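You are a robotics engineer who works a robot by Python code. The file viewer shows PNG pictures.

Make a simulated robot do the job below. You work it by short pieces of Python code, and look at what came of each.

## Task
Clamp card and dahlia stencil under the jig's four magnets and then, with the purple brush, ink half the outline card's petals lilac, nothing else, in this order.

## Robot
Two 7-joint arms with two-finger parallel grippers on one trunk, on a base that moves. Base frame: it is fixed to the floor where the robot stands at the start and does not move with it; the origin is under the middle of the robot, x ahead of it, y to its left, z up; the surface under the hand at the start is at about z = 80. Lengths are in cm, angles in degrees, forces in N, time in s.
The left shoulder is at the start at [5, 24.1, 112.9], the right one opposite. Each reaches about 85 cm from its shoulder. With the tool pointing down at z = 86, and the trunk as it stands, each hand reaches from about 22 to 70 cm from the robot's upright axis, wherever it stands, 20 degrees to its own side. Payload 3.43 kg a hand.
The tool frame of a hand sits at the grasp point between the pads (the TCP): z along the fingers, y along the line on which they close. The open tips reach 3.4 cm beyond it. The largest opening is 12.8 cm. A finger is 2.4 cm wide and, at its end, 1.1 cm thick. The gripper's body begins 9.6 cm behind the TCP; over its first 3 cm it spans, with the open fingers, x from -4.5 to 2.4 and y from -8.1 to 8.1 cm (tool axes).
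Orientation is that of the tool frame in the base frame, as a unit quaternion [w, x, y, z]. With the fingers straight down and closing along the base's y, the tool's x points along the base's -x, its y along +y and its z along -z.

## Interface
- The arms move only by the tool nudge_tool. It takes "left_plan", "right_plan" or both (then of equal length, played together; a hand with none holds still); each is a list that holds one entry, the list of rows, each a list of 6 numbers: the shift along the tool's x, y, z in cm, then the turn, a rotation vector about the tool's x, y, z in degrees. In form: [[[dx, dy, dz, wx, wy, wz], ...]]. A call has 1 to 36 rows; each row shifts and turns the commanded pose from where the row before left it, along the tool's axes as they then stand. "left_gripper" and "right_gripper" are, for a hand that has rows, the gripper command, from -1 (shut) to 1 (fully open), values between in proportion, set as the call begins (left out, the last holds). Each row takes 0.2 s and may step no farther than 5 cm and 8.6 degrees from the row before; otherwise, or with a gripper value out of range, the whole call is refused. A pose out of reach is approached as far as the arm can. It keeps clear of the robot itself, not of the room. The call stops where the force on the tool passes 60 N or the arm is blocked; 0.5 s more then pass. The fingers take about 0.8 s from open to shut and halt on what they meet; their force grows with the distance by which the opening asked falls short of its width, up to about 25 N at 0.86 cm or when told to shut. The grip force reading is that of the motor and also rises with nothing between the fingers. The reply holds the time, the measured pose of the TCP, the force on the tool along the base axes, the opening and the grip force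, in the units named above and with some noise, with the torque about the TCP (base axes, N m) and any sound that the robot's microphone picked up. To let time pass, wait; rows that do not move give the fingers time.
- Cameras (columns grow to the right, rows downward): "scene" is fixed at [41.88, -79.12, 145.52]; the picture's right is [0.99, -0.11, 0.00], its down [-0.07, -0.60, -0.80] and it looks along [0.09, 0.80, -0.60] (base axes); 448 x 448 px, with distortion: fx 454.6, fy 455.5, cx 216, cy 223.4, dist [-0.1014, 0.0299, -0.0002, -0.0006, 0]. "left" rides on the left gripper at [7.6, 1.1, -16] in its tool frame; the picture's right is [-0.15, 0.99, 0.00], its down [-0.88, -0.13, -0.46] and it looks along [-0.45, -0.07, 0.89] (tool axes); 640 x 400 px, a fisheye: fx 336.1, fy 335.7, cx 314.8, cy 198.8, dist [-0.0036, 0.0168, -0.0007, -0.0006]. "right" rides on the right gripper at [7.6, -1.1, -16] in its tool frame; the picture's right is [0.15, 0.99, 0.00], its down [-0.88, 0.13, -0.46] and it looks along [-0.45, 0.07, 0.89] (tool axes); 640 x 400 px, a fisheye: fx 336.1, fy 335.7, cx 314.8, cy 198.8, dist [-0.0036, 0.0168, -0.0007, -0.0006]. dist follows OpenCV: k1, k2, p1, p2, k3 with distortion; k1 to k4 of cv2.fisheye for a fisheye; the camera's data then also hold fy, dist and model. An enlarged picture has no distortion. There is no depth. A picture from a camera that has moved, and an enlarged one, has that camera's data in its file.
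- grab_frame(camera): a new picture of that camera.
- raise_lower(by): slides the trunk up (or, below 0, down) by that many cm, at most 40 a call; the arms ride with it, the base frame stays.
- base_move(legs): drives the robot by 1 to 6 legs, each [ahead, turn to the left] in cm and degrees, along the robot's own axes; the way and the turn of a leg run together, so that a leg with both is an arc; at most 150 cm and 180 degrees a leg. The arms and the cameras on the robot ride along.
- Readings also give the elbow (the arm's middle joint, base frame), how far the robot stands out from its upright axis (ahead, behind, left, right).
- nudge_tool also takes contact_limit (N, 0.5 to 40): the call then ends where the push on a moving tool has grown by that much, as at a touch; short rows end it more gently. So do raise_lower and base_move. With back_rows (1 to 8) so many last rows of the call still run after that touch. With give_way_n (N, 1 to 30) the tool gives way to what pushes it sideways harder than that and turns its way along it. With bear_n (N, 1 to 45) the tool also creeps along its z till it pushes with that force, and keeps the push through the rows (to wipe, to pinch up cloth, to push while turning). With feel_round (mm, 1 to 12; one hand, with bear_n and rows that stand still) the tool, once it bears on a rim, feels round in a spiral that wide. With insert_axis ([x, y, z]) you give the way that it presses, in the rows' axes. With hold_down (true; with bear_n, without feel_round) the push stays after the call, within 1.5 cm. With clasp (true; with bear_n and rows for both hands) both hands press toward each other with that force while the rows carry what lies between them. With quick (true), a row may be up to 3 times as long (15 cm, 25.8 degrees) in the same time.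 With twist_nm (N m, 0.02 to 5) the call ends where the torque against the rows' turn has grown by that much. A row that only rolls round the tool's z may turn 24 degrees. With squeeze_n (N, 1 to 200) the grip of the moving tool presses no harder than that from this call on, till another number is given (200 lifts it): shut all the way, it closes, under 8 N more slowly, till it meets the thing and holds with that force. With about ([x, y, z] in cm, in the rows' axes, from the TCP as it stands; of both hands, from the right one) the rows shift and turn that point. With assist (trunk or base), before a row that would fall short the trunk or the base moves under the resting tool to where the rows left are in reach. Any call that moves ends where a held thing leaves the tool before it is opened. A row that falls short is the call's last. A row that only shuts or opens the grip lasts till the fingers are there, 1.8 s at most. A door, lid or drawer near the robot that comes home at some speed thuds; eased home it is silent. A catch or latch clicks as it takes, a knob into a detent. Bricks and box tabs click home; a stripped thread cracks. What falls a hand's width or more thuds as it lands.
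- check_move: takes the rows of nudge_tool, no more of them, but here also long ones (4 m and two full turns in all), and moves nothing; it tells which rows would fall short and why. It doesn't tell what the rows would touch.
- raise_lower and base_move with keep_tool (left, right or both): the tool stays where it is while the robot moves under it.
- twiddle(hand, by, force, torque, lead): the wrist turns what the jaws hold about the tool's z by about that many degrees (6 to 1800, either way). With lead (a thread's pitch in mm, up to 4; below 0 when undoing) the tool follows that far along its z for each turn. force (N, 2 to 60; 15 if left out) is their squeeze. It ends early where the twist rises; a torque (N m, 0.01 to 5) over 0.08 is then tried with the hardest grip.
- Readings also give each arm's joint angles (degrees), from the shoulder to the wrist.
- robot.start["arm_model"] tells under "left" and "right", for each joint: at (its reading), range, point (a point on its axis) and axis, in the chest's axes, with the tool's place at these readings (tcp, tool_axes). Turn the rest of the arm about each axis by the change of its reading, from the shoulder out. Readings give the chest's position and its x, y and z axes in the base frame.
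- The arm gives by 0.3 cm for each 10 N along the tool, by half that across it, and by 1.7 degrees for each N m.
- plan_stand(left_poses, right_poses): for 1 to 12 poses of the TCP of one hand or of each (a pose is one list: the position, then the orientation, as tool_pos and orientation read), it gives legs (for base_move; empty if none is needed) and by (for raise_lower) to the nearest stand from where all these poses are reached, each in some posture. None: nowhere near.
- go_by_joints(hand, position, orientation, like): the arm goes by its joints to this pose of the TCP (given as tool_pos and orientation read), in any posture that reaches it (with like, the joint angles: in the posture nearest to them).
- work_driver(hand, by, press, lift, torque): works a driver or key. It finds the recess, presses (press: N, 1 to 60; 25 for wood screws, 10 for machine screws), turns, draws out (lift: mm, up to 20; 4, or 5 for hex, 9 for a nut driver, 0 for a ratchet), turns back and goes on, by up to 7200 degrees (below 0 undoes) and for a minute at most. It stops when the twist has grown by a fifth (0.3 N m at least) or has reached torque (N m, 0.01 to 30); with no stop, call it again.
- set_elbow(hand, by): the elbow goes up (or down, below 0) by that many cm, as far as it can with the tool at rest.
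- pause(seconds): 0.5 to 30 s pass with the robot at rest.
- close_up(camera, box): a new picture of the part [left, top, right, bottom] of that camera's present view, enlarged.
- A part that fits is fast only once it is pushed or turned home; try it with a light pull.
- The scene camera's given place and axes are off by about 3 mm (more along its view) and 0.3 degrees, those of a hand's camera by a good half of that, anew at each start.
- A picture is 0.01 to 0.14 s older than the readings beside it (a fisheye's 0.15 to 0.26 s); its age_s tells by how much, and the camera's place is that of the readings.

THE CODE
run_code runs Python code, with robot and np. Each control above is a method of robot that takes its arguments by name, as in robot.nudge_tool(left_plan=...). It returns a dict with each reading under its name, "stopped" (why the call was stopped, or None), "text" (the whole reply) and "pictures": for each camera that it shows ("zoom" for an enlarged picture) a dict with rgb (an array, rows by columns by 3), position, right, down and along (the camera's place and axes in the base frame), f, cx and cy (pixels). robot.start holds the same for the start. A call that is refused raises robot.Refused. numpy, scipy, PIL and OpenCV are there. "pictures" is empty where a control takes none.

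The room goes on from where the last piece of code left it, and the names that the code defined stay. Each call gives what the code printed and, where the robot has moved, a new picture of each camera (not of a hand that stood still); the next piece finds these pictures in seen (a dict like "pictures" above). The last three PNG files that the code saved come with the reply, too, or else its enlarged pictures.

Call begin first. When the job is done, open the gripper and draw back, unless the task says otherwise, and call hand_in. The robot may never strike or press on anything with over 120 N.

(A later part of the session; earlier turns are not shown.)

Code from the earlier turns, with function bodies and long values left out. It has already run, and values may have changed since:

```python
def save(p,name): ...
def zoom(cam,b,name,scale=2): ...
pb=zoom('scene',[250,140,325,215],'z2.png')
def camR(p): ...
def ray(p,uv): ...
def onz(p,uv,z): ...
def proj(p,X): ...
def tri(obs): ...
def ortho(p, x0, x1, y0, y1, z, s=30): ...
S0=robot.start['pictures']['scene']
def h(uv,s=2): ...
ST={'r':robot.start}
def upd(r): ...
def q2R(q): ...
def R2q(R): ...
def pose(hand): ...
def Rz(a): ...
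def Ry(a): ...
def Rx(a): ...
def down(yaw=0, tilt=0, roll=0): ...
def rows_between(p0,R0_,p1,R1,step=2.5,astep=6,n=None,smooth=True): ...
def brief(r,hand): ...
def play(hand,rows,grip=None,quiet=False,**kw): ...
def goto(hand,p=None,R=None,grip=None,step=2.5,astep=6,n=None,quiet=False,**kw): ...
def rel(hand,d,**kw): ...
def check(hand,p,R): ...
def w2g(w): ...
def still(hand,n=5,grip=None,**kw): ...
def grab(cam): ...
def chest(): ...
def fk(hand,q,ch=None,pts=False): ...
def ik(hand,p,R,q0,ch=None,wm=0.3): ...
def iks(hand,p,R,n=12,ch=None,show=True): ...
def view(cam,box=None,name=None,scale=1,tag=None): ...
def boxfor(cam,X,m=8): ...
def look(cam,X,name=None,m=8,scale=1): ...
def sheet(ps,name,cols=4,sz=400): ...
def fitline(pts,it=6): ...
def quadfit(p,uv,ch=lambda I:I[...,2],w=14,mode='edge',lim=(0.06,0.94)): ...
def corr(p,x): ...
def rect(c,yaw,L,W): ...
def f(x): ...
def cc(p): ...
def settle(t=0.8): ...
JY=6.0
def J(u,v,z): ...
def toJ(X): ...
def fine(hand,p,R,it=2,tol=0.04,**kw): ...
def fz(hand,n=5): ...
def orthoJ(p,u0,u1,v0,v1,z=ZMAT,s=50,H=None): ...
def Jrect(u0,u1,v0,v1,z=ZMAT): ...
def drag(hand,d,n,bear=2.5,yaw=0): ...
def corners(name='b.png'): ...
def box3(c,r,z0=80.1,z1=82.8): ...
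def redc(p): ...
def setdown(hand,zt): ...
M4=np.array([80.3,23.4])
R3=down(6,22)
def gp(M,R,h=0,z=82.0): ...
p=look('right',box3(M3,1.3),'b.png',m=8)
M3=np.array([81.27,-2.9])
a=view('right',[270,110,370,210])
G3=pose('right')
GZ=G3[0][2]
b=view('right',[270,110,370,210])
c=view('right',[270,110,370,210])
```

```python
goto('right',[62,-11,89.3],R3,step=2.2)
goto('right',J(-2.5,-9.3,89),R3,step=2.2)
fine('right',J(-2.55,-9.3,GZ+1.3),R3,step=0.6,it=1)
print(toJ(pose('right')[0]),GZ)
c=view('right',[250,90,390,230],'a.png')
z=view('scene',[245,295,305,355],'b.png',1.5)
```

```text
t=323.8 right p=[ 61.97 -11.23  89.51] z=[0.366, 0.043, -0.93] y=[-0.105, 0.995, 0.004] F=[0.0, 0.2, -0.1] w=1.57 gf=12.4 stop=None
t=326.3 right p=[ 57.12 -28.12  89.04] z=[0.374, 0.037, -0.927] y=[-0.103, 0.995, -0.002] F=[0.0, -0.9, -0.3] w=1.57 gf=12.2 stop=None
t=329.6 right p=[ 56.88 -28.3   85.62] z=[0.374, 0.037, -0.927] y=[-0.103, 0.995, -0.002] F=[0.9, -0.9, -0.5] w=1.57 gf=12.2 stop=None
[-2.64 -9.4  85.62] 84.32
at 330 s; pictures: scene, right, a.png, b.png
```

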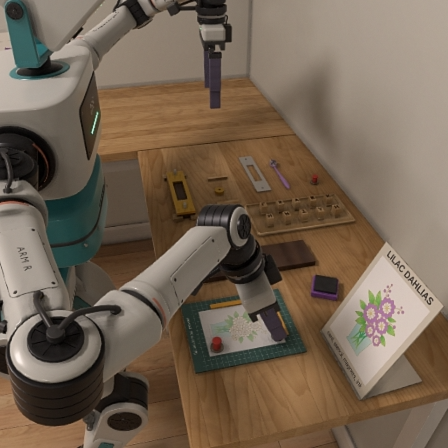

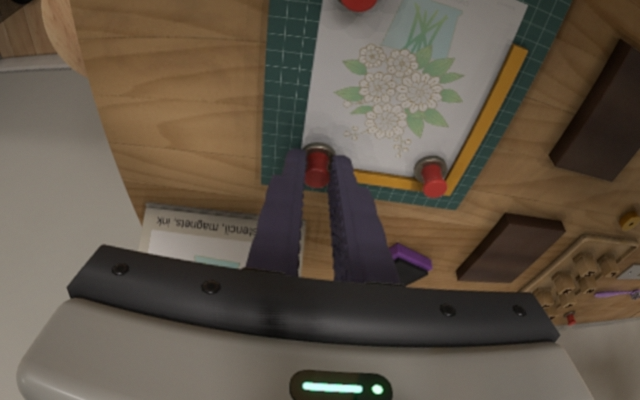

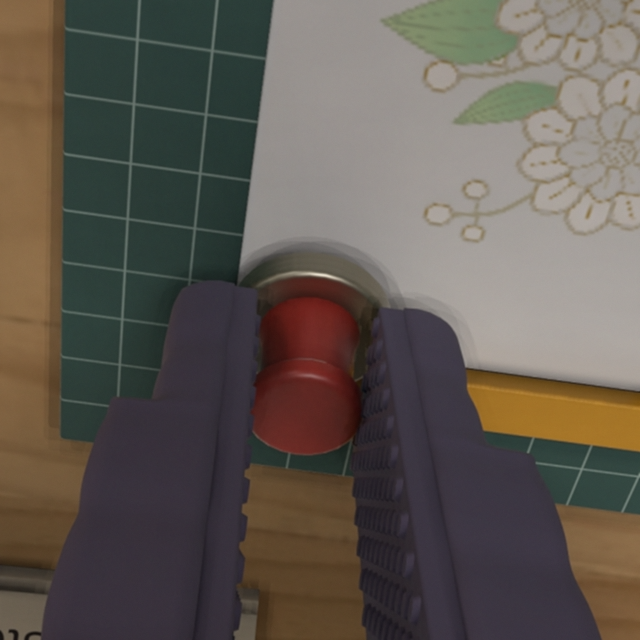

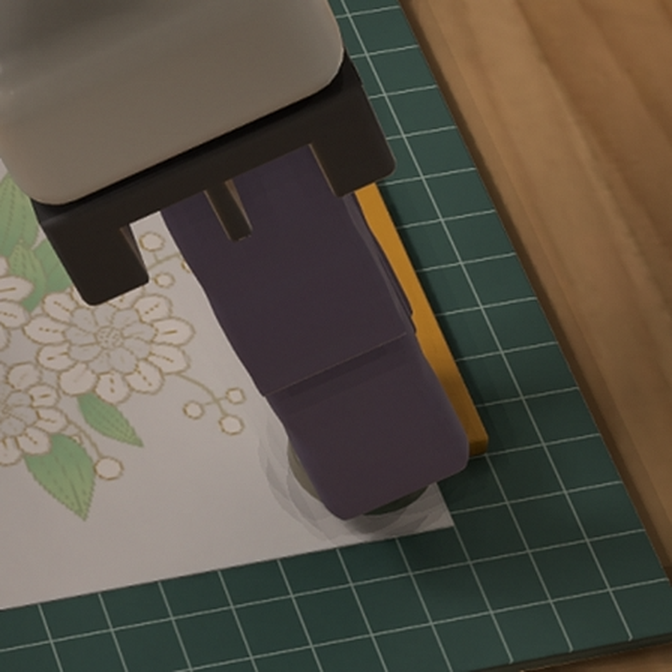

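```python
e=toJ(onz(cc(c),[311,250],81.22))[0]; ctr=e[:2]+[1.2,0]; print(e,ctr)
d=np.array([-1.48,-9.42])-ctr; print(d)
rel('right',Rz(JY)@np.r_[np.clip(d,-0.3,0.3),0],n=3)
setdown('right',GZ+0.66)
c=view('right',[250,90,390,230],'a.png')
print(toJ(onz(cc(c),[311,250],80.62))[0])
```

```text
[-2.58 -9.66 81.22] [-1.38 -9.66]
[-0.1   0.24]
t=330.4 right p=[ 56.73 -28.06  85.48] z=[0.374, 0.035, -0.927] y=[-0.103, 0.995, -0.004] F=[0.1, -0.5, -0.4] w=1.57 gf=12.3 stop=None
[ 0.  -0.1  0.1] [-2.77 -9.31 85.45]
[ 0.3  0.8 -0.2] [-2.67 -9.21 85.26]
[ 0.  -0.6  1.1] [-2.55 -9.12 85.03]
[ 0.2 -1.5  2.8] [-2.49 -9.16 85.03]
[-2.45 -9.51 80.62]
at 336 s; pictures: scene, right, a.png
```

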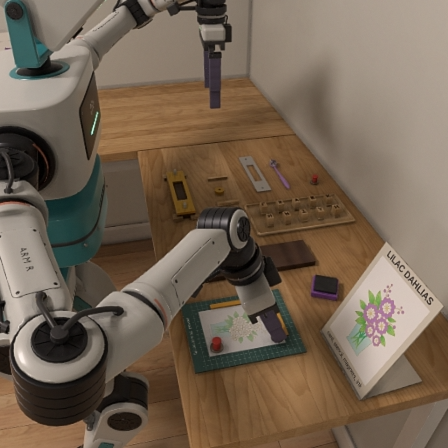

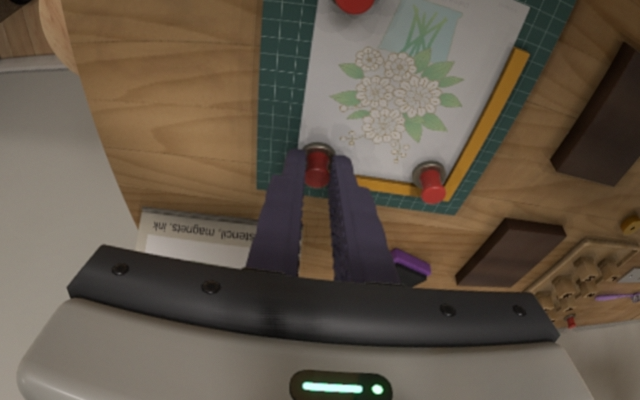

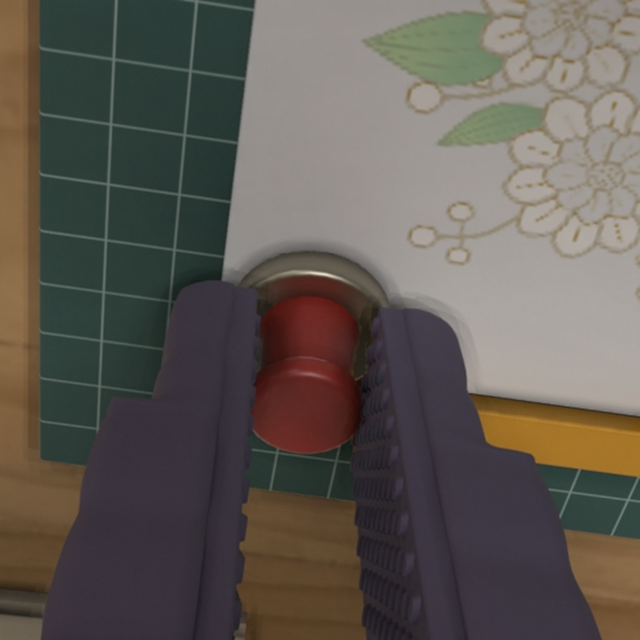

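```python
still('right',6,grip=w2g(4))
rel('right',[-0.5,0,4],step=0.7)
goto('right',J(-1,-6.5,89),down(JY),grip=1);settle()
z=look('right',Jrect(-9.7,0.5,-10.7,-0.5),'a.png',m=3,scale=2)
z=view('scene',[255,305,300,350],'b.png',1.5)
```

```text
t=337.4 right p=[ 56.89 -28.02  85.04] z=[0.375, 0.038, -0.926] y=[-0.105, 0.994, -0.002] F=[0.0, 0.3, 0.3] w=3.98 gf=0.0 stop=None
t=339.4 right p=[ 56.51 -28.03  89.01] z=[0.375, 0.037, -0.926] y=[-0.103, 0.995, -0.002] F=[0.3, -0.3, -0.4] w=3.98 gf=0.0 stop=None
t=341.0 right p=[ 58.22 -25.3   88.92] z=[-0.008, -0.0, -1.0] y=[-0.108, 0.994, 0.0] F=[-0.2, 0.0, 0.2] w=12.78 gf=0.1 stop=None
at 342 s; pictures: scene, right, a.png, b.png
```

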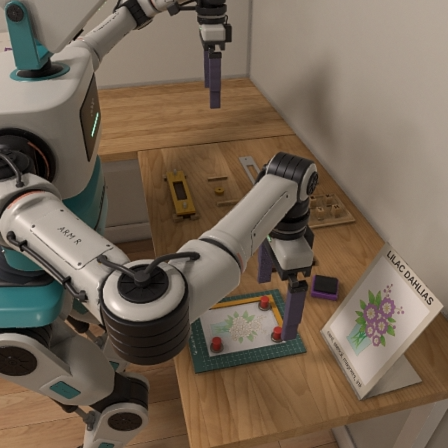

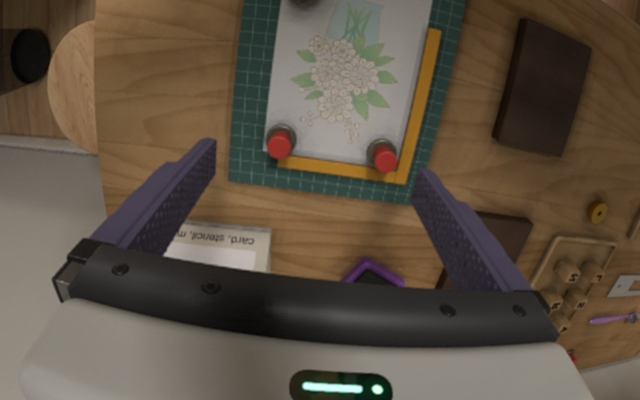

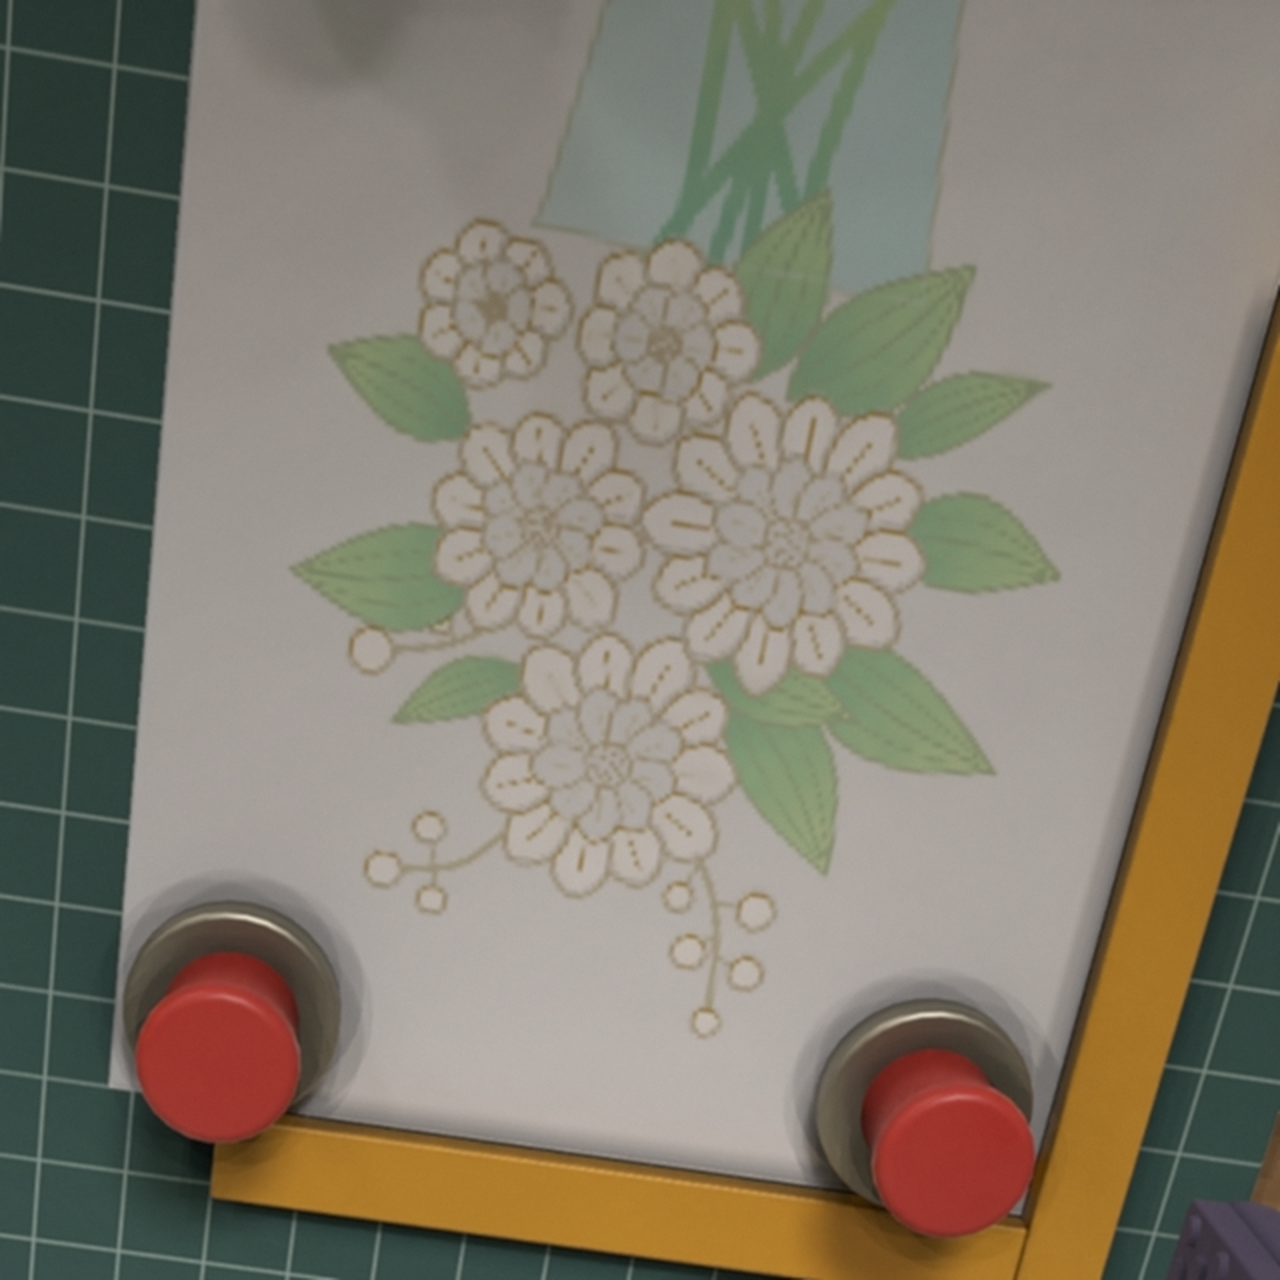

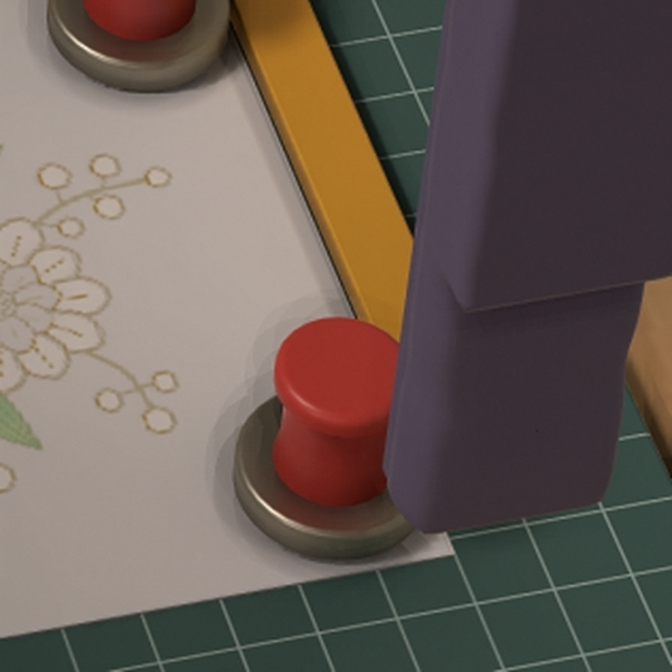

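```python
goto('right',[54,-27,97],down(JY))
goto('right',[50,-42,100],down(0))
R4=down(6,20)
BR=np.array([[69.3,35,80],[72.3,35,82.5],[71.3,19.8,80],[73.3,19.8,81.5]])
VB=[];VM4=[]
for p,R in [([68,27,95],down(6,5)),([71,27,92],down(-35,0)),([71,27,92],down(35,0))]:
    goto('left',p,R); settle(); VB.append(look('left',BR,m=10)); print(ST['r']['left_joint angles'])
goto('left',gp(M4,R4,5),R4,grip=w2g(4)); settle()
p=look('left',box3(M4,1.3),m=8); print([onz(cc(p),redc(p),zz)[0,:2] for zz in (81.4,81.6,81.8)])
VM4.append(p)
sheet(VB+[p],'a.png',2,640)
```

```text
t=343.3 right p=[ 54.08 -27.09  97.  ] z=[0.002, 0.002, -1.0] y=[-0.108, 0.994, 0.002] F=[-1.6, 0.3, -0.1] w=12.78 gf=0.0 stop=None
t=345.4 right p=[ 49.98 -41.85 100.09] z=[0.002, 0.002, -1.0] y=[-0.0, 1.0, 0.002] F=[0.9, 0.5, -0.3] w=12.78 gf=0.1 stop=None
t=348.0 left p=[67.97 27.06 95.13] z=[0.086, 0.004, -0.996] y=[-0.102, 0.995, -0.004] F=[-0.2, -0.3, 0.4] w=12.81 gf=0.0 stop=None
[99.9, 43.6, -95.2, 82.6, -86.5, 88.8, -135.5]
t=350.5 left p=[70.13 26.92 92.68] z=[0.021, 0.002, -1.0] y=[0.424, 0.906, 0.01] F=[1.1, 0.2, 0.3] w=12.81 gf=0.0 stop=None
   ! left hand out of reach, approached as far as the arm can: row 7 (row 7: joint 7 at its end (1 is at the shoulder); short by 0.4 cm and 4.0 degrees)
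[96.1, 37.7, -94.8, 70.7, -85.9, 89.7, -172.1]
t=353.9 left p=[71.2  27.03 92.04] z=[0.001, 0.003, -1.0] y=[-0.572, 0.82, 0.001] F=[0.2, 0.3, -0.4] w=12.81 gf=0.0 stop=None
[95.1, 35.1, -94.9, 65.3, -85.5, 90.0, -115.3]
t=356.7 left p=[79.43 23.21 89.4 ] z=[0.34, 0.029, -0.94] y=[-0.102, 0.995, -0.006] F=[-0.7, -0.7, 0.4] w=4.04 gf=0.1 stop=None
[array([80.29, 24.01]), array([80.16, 24.  ]), array([80.03, 23.99])]
at 357 s; pictures: scene, right, left, a.png
```

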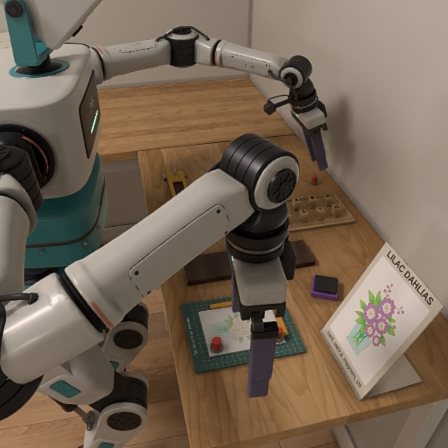

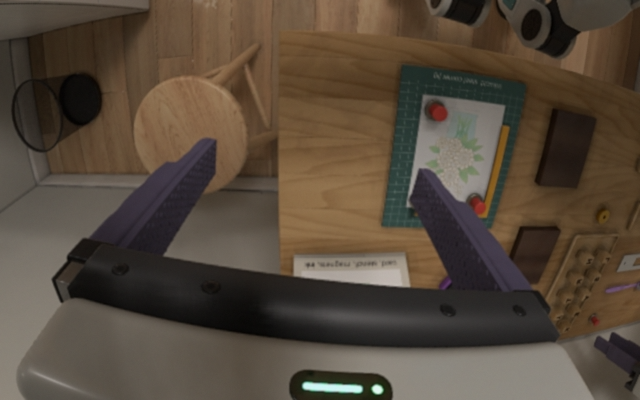

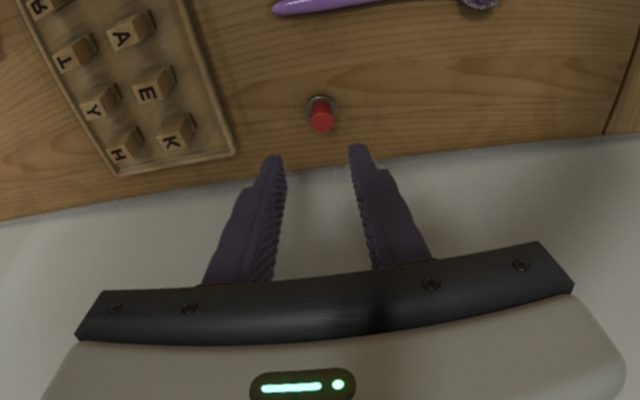

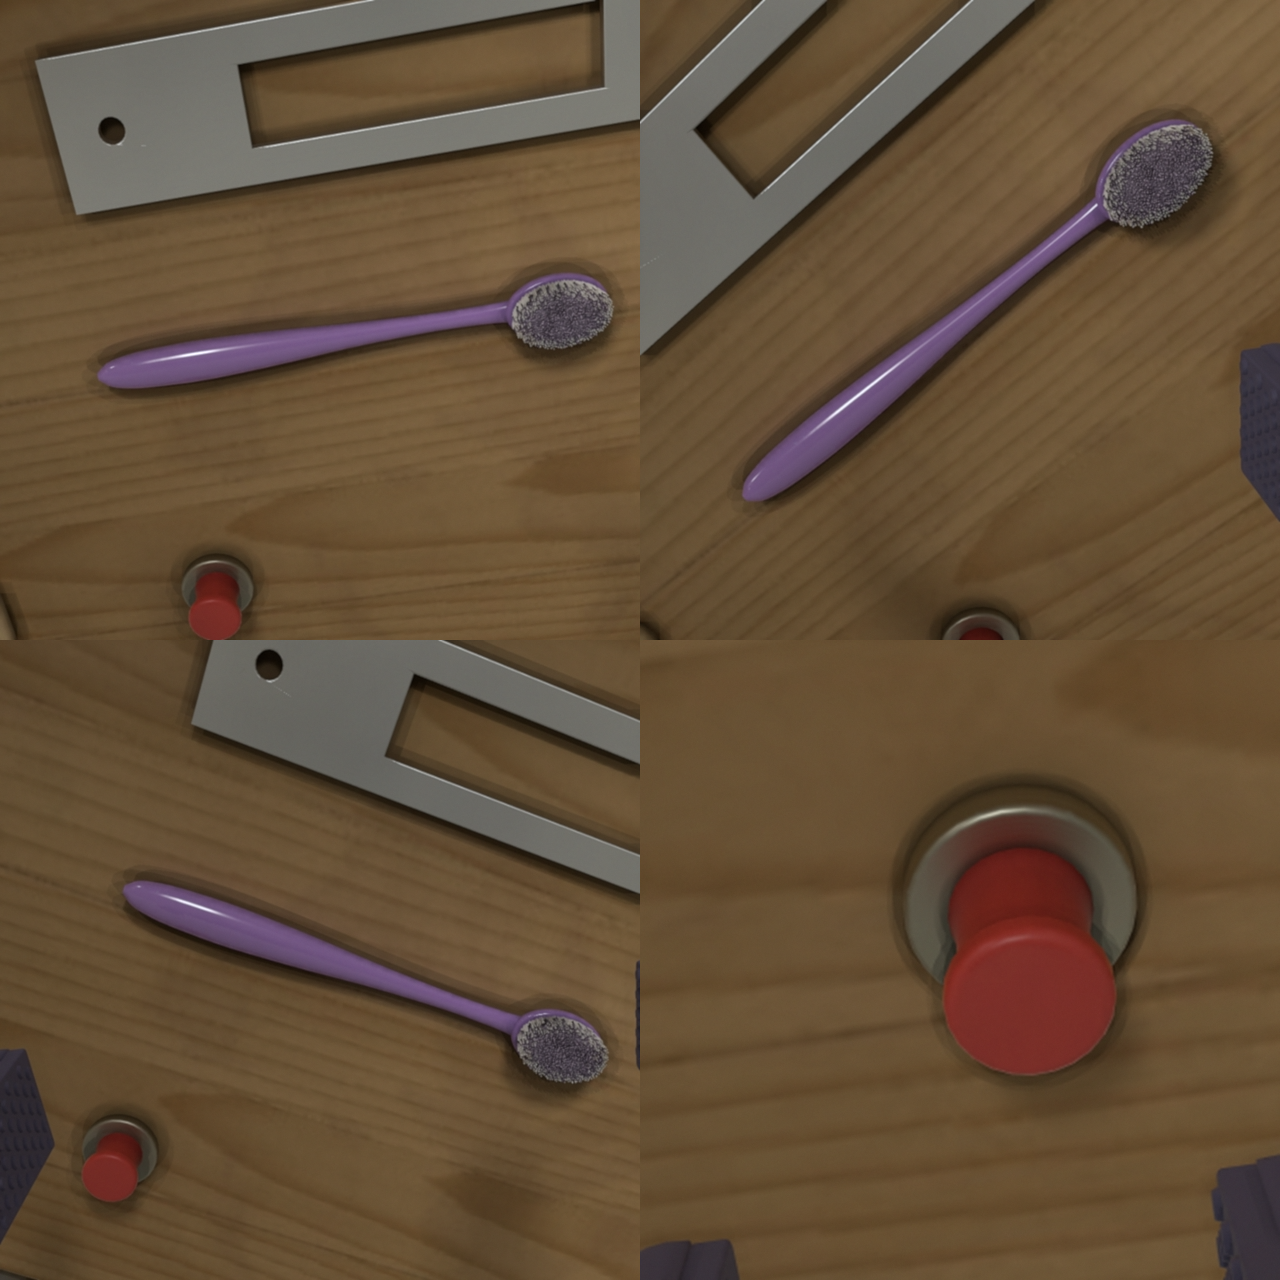

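```python
M4=np.array([80.1,23.8])
fine('left',gp(M4,R4,2),R4,step=1,it=1)
a=view('left',[270,110,370,210])
fine('left',gp(M4,R4,0),R4,step=0.4,it=1,contact_limit=5)
b=view('left',[270,110,370,210])
c=view('scene',[295,155,335,195])
sheet([a,b,c],'a.png',3,560)
```

```text
t=360.4 left p=[79.22 23.64 86.39] z=[0.341, 0.037, -0.939] y=[-0.104, 0.995, 0.002] F=[-0.7, 0.2, 0.1] w=4.04 gf=0.2 stop=None
t=363.8 left p=[79.23 23.68 84.3 ] z=[0.341, 0.037, -0.939] y=[-0.104, 0.995, 0.002] F=[-0.2, -0.5, -0.9] w=4.04 gf=0.1 stop=None
at 364 s; pictures: scene, left, a.png
```

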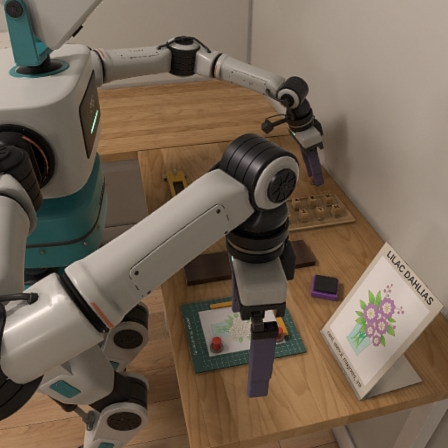

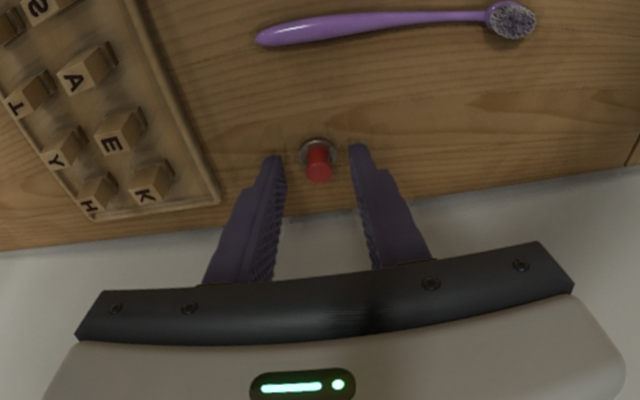

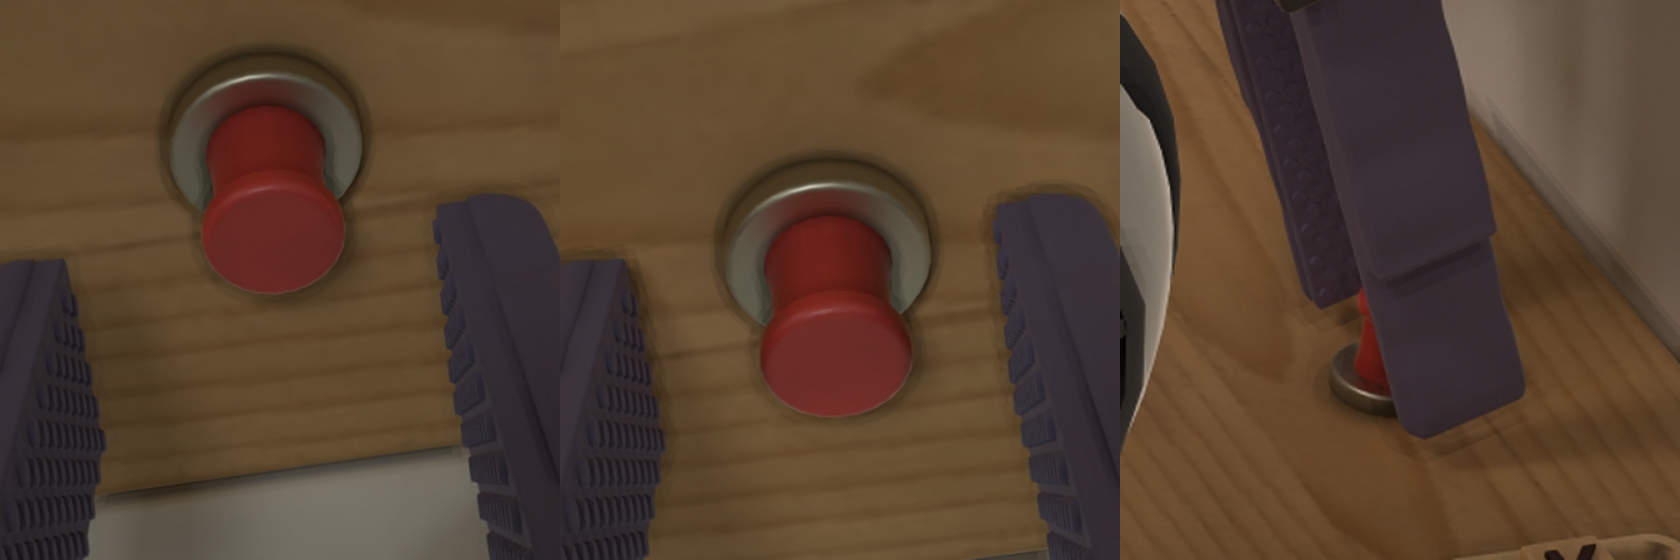

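```python
r=still('left',8,grip=-1,squeeze_n=14)
G4=pose('left'); GZ=G4[0][2]
b=view('left',[270,110,370,210])
rel('left',[0,0,7],step=0.8);settle(0.5)
c=view('left',[270,110,370,210])
sheet([b,c],'a.png',2,560)
off4=G4[1].T@(np.r_[80.1,23.8,80.0]-G4[0]); print(off4)
for yaw in (-55,-45,-35):
    R=down(yaw,20); p=J(-12.45,-1.55,80.62)-R@off4
    q,e,m=ik('left',p,R,np.array(ST['r']['left_joint angles'])); print(yaw,q.round(0),round(e,2),round(m),fk('left',q,None,True)[2][3])
R4b=down(-45,20)
check('left',J(-12.45,-1.55,88)-R4b@off4,R4b)
```

```text
t=367.2 left p=[79.24 23.74 84.31] z=[0.334, 0.03, -0.942] y=[-0.106, 0.994, -0.006] F=[1.0, -0.1, 0.5] w=1.57 gf=12.1 stop=None
t=369.7 left p=[79.16 23.76 91.32] z=[0.334, 0.03, -0.942] y=[-0.106, 0.994, -0.006] F=[-0.9, -0.3, 0.1] w=1.57 gf=12.0 stop=None
[ 0.63 -0.01  4.35]
-55 [  87.  -14.  -99.   92. -109.   69. -125.] 0.0 9 [ 47.35  14.91 111.59]
-45 [  87.  -16.  -99.   91. -112.   73. -113.] 0.01 7 [ 46.95  13.74 111.5 ]
-35 [  87.  -19.  -99.   90. -113.   77. -103.] 0.01 4 [ 46.45  12.42 111.47]
every row is in reach
at 370 s; pictures: scene, left, a.png
```

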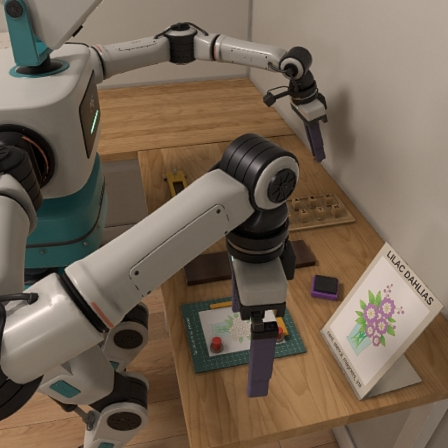

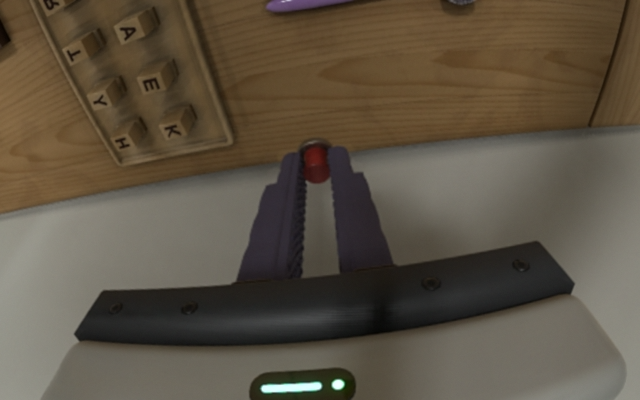

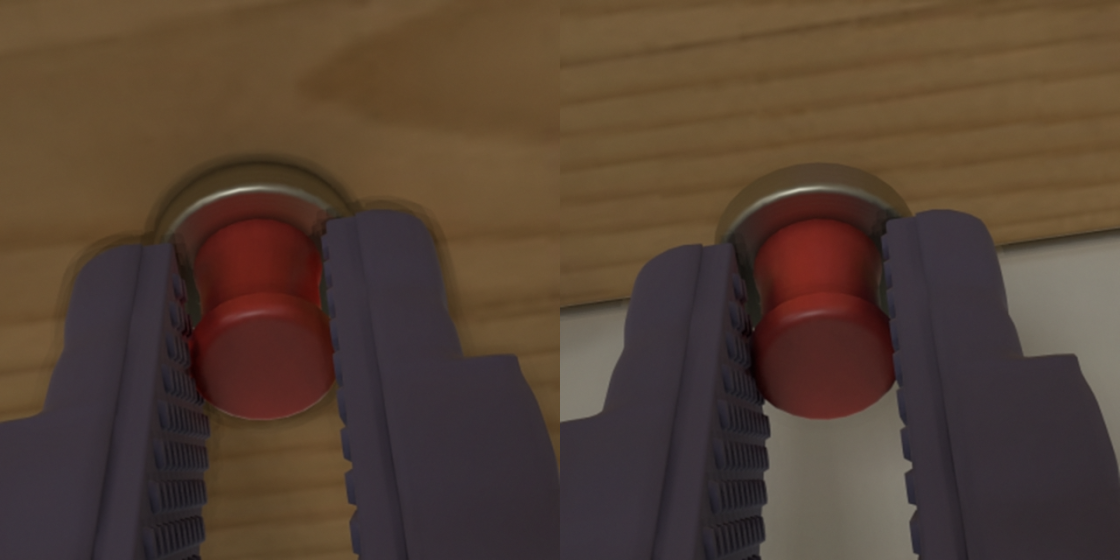

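```python
R4b=Rz(-56)@G4[1]
goto('left',[62,2,91.5],Rz(-28)@G4[1],step=2.5)
T4=J(-12.4,-1.6,80.62)-R4b@off4
goto('left',T4+[0,0,5],R4b,step=2.2)
fine('left',T4+[0,0,0.9],R4b,step=0.6,it=1)
print(ST['r']['left_joint angles'])
c=view('left',[240,70,400,230],'a.png',1.5)
z=view('scene',[185,285,245,345],'b.png',1.5)
```

```text
t=373.4 left p=[61.89  1.99 91.44] z=[0.314, -0.119, -0.942] y=[0.37, 0.929, 0.006] F=[-0.5, -0.4, -0.5] w=1.57 gf=12.4 stop=None
t=376.9 left p=[ 45.84 -20.92  89.85] z=[0.21, -0.269, -0.94] y=[0.766, 0.643, -0.013] F=[0.0, 0.8, -0.5] w=1.57 gf=11.6 stop=None
t=380.4 left p=[ 45.79 -20.83  85.77] z=[0.211, -0.261, -0.942] y=[0.766, 0.642, -0.007] F=[0.0, 0.3, 0.2] w=1.57 gf=11.8 stop=None
[91.4, -15.0, -99.7, 91.4, -106.0, 69.4, -119.2]
at 380 s; pictures: scene, left, a.png, b.png
```

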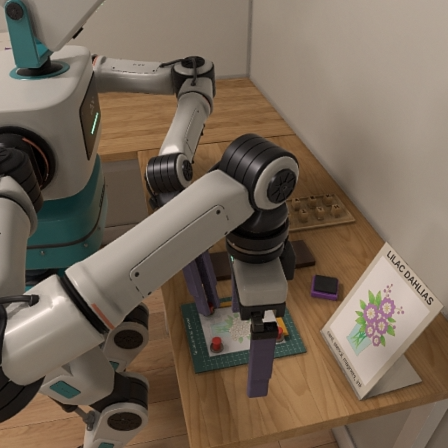

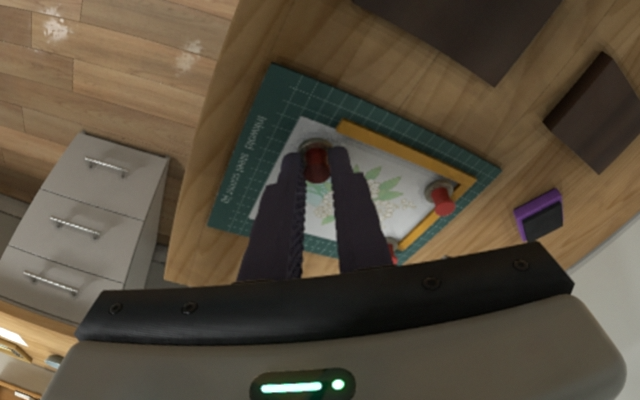

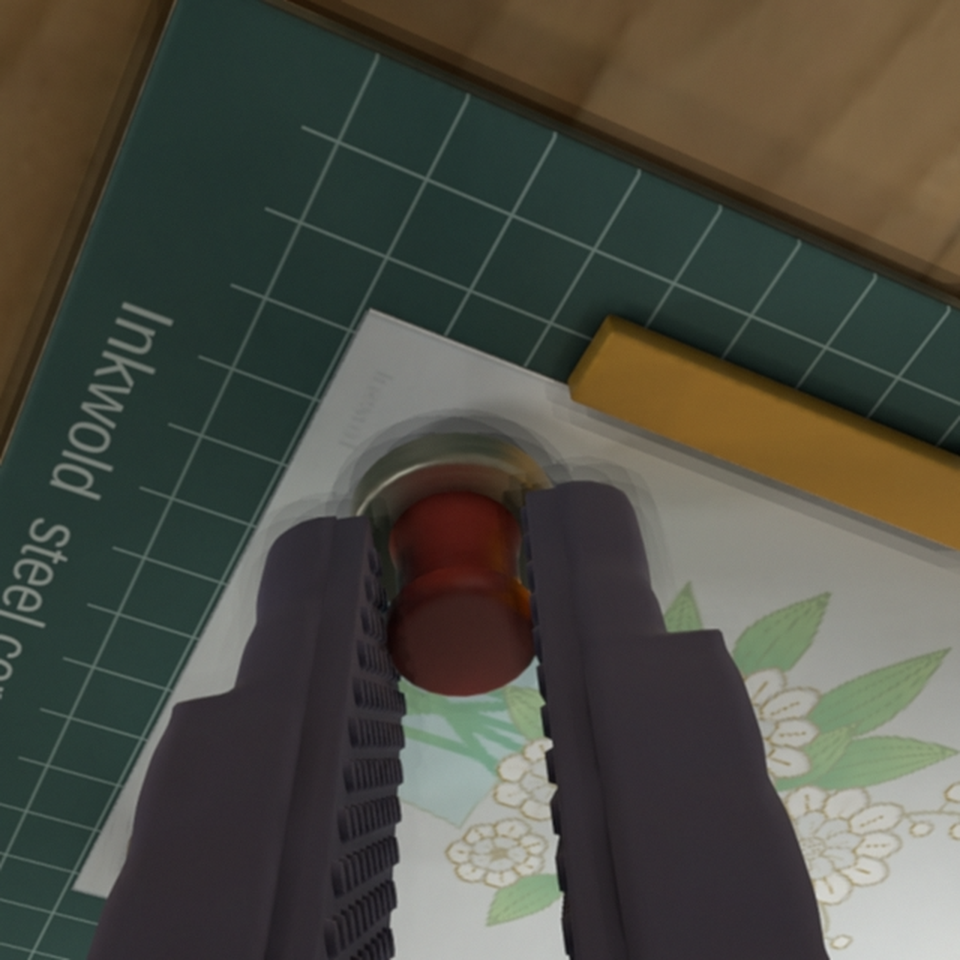

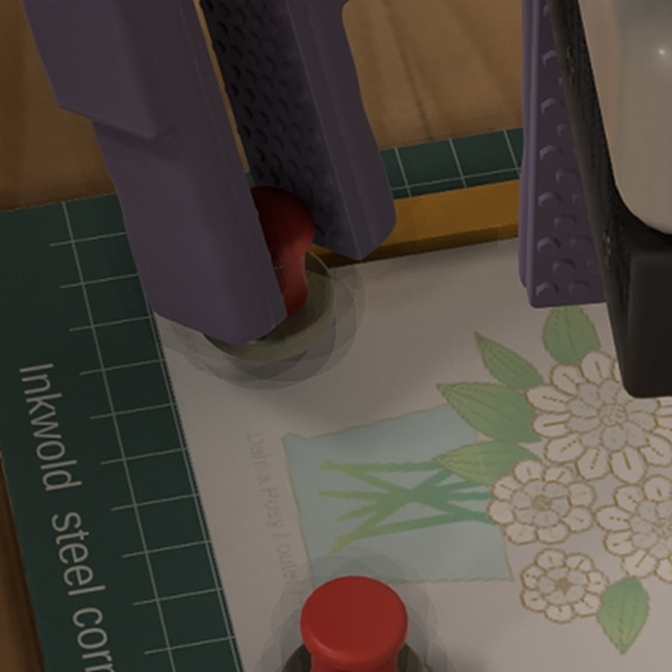

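```python
setdown('left',GZ+0.66)
c=view('left',[240,70,400,230],'a.png',1)
still('left',6,grip=w2g(3.6))
rel('left',[0,0,5],step=0.7)
goto('left',[55,8,97],down(-20,10),step=2.5)
goto('right',J(-4.5,-5.4,96),down(JY))
goto('right',J(-4.5,-5.4,89),down(JY));settle()
PRE=look('right',Jrect(-9.7,-1.3,-9,-2.5),'b.png',m=3,scale=2)
z=look('right',Jrect(-14.5,1,-11.2,1),'c.png',scale=1.5)
```

```text
[-0.2 -0.5 -0.3] [-12.79  -0.91  85.7 ]
[-0.1  0.5  0. ] [-12.73  -1.02  85.5 ]
[-0.3 -0.8  0.6] [-12.73  -0.87  85.29]
[ 0.1 -0.6  0.7] [-12.63  -1.09  85.23]
[ 0.8 -0.5  0. ] [-12.56  -1.15  84.99]
t=389.2 left p=[ 46.13 -21.19  84.84] z=[0.211, -0.261, -0.942] y=[0.766, 0.642, -0.007] F=[0.5, 0.3, -0.2] w=3.59 gf=0.1 stop=None
t=391.5 left p=[ 46.2  -21.16  90.02] z=[0.21, -0.258, -0.943] y=[0.764, 0.645, -0.006] F=[-0.2, -0.1, -0.3] w=3.59 gf=0.0 stop=None
t=395.0 left p=[54.79  7.94 96.88] z=[0.167, -0.06, -0.984] y=[0.344, 0.939, 0.001] F=[0.8, 0.1, 0.4] w=3.59 gf=0.0 stop=None
t=397.3 right p=[ 54.57 -24.71  95.79] z=[-0.002, -0.002, -1.0] y=[-0.102, 0.995, -0.002] F=[0.2, -0.7, 0.5] w=12.78 gf=0.1 stop=None
t=398.7 right p=[ 54.63 -24.49  88.94] z=[-0.002, -0.0, -1.0] y=[-0.1, 0.995, 0.0] F=[-0.9, 0.0, 1.1] w=12.78 gf=0.0 stop=None
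at 399 s; pictures: scene, right, left, a.png, b.png, c.png
```

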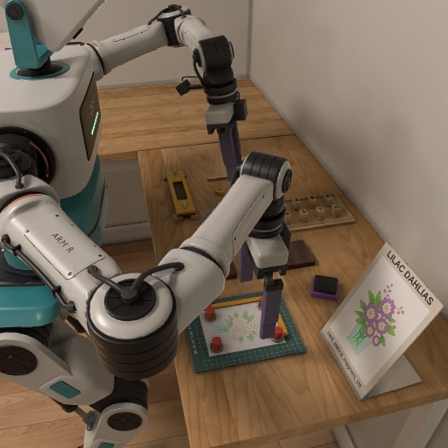

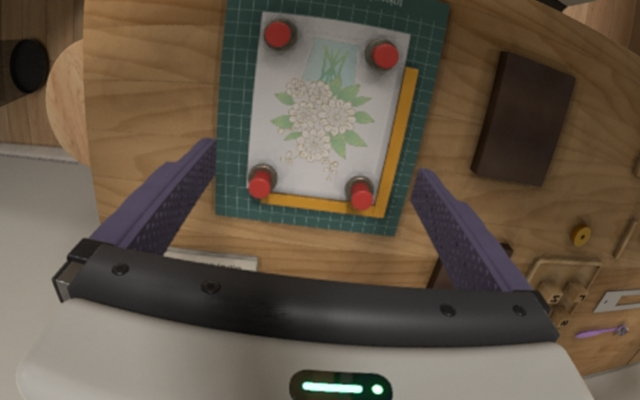

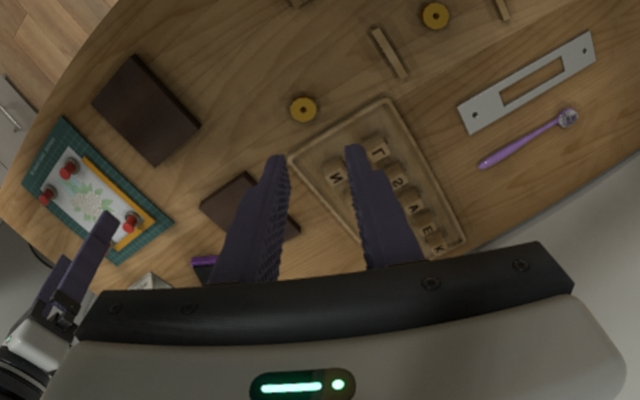

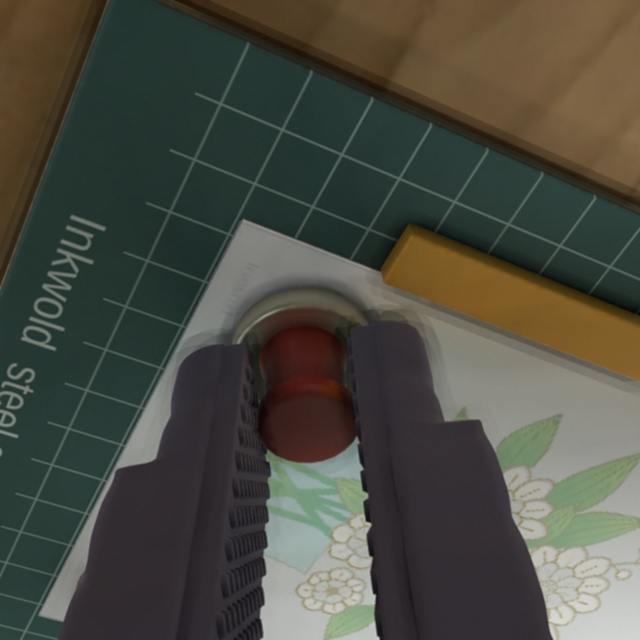

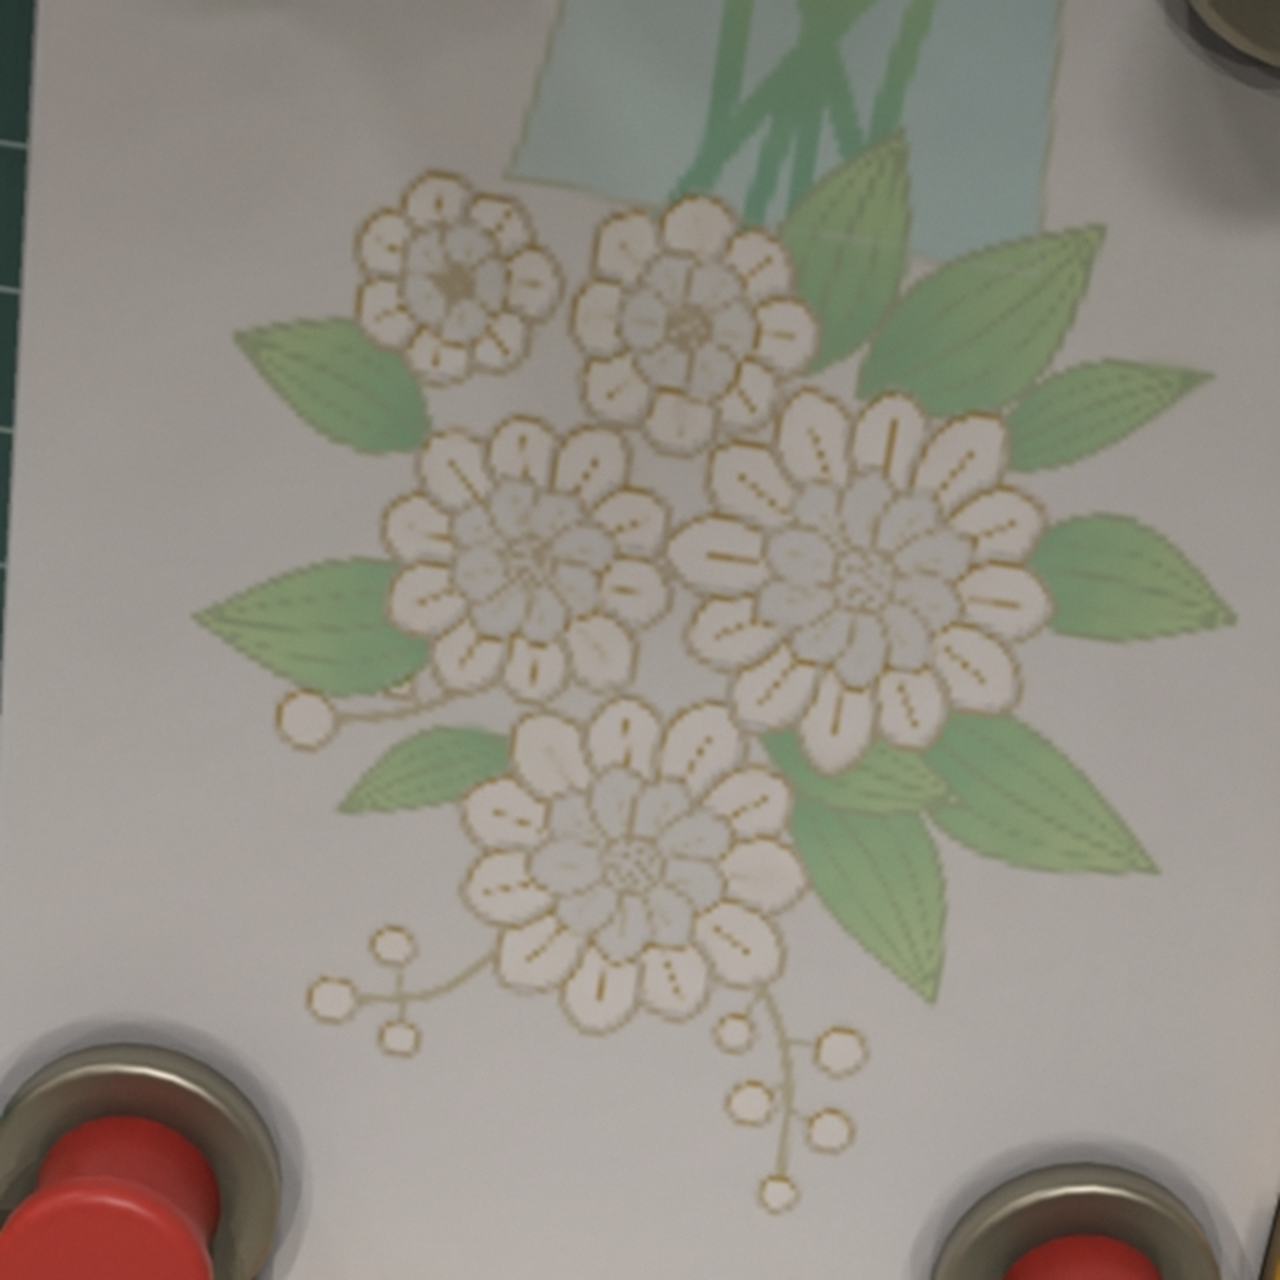

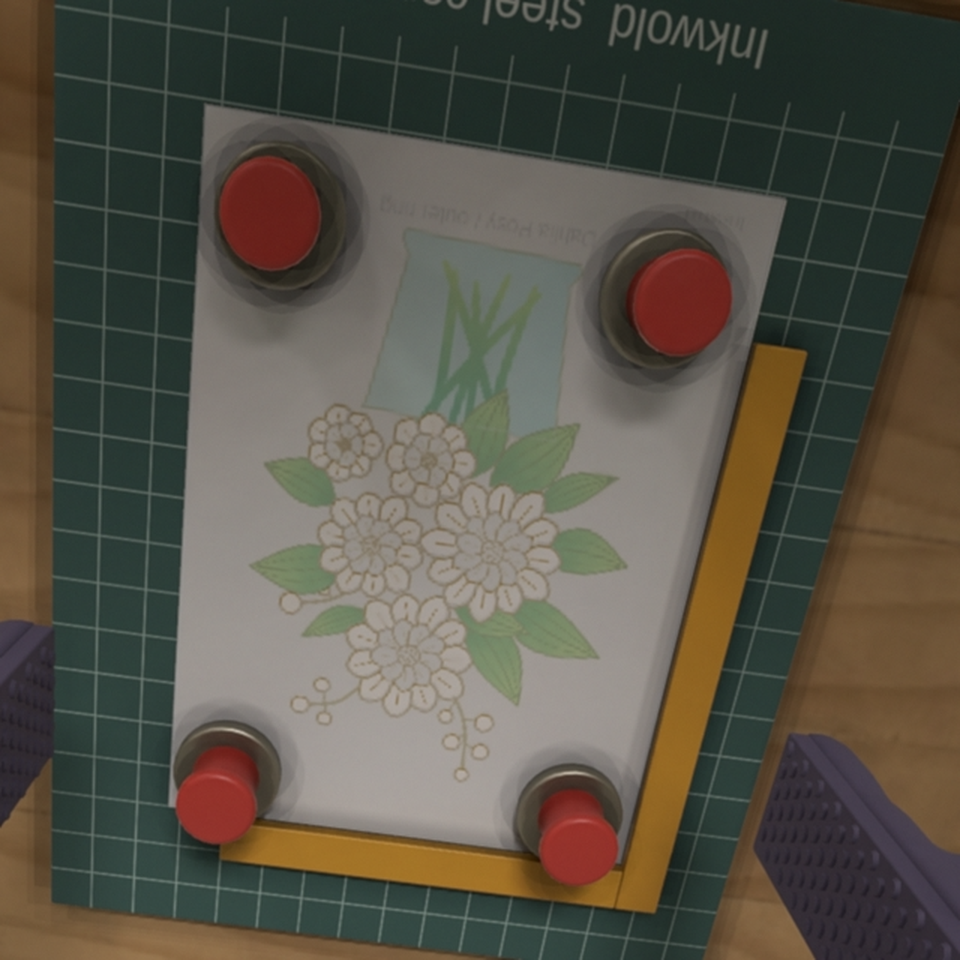

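```python
for n,U in [('tail',[(98,376),(103,497),(123,250)]),('junction',[(510,312),(460,208),(516,385)]),('face',[(563,316),(518,176),(563,410)])]:
    print(n,tri([(cc(p),u) for p,u in zip(VB,U)]))
print('scene tail',tri([(cc(VB[0]),(98,376)),(cc(VB[2]),(123,250)),(pb,h([459,578]))]))
print('scene face',tri([(cc(VB[0]),(563,316)),(cc(VB[2]),(563,410)),(pb,h([275,262]))]))
print('plate hole',tri([(cc(VB[0]),(112,131)),(cc(VB[2]),(269,25)),(pb,h([151,571]))]))
PADB=box3([70.5,-17],3,80,82.3)
VP=[]
for p,R in [([62,-17,90],down(6)),([69,-15,92],down(25))]:
    goto('right',p,R);settle();VP.append(look('right',PADB,m=4))
VP.append(look('scene',PADB,m=4))
sheet(VP,'a.png',3,640)
```

```text
tail (array([71.93, 21.25, 81.25]), array([0.04, 0.03, 0.06]))
junction (array([70.51, 32.94, 81.37]), array([0.04, 0.03, 0.02]))
face (array([70.44, 34.32, 82.  ]), array([0.02, 0.02, 0.01]))
scene tail (array([72.37, 21.1 , 80.25]), array([0.08, 0.13, 0.11]))
scene face (array([70.85, 34.63, 81.01]), array([0.07, 0.21, 0.2 ]))
plate hole (array([65.42, 22.4 , 80.12]), array([0.07, 0.21, 0.22]))
t=401.2 right p=[ 62.1  -16.89  90.08] z=[0.002, 0.004, -1.0] y=[-0.108, 0.994, 0.004] F=[0.4, 0.4, -0.2] w=12.78 gf=0.1 stop=None
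t=403.7 right p=[ 68.84 -15.05  91.93] z=[0.0, 0.0, -1.0] y=[-0.422, 0.907, 0.0] F=[-0.1, 0.3, -0.5] w=12.78 gf=0.0 stop=None
at 404 s; pictures: scene, right, a.png
```

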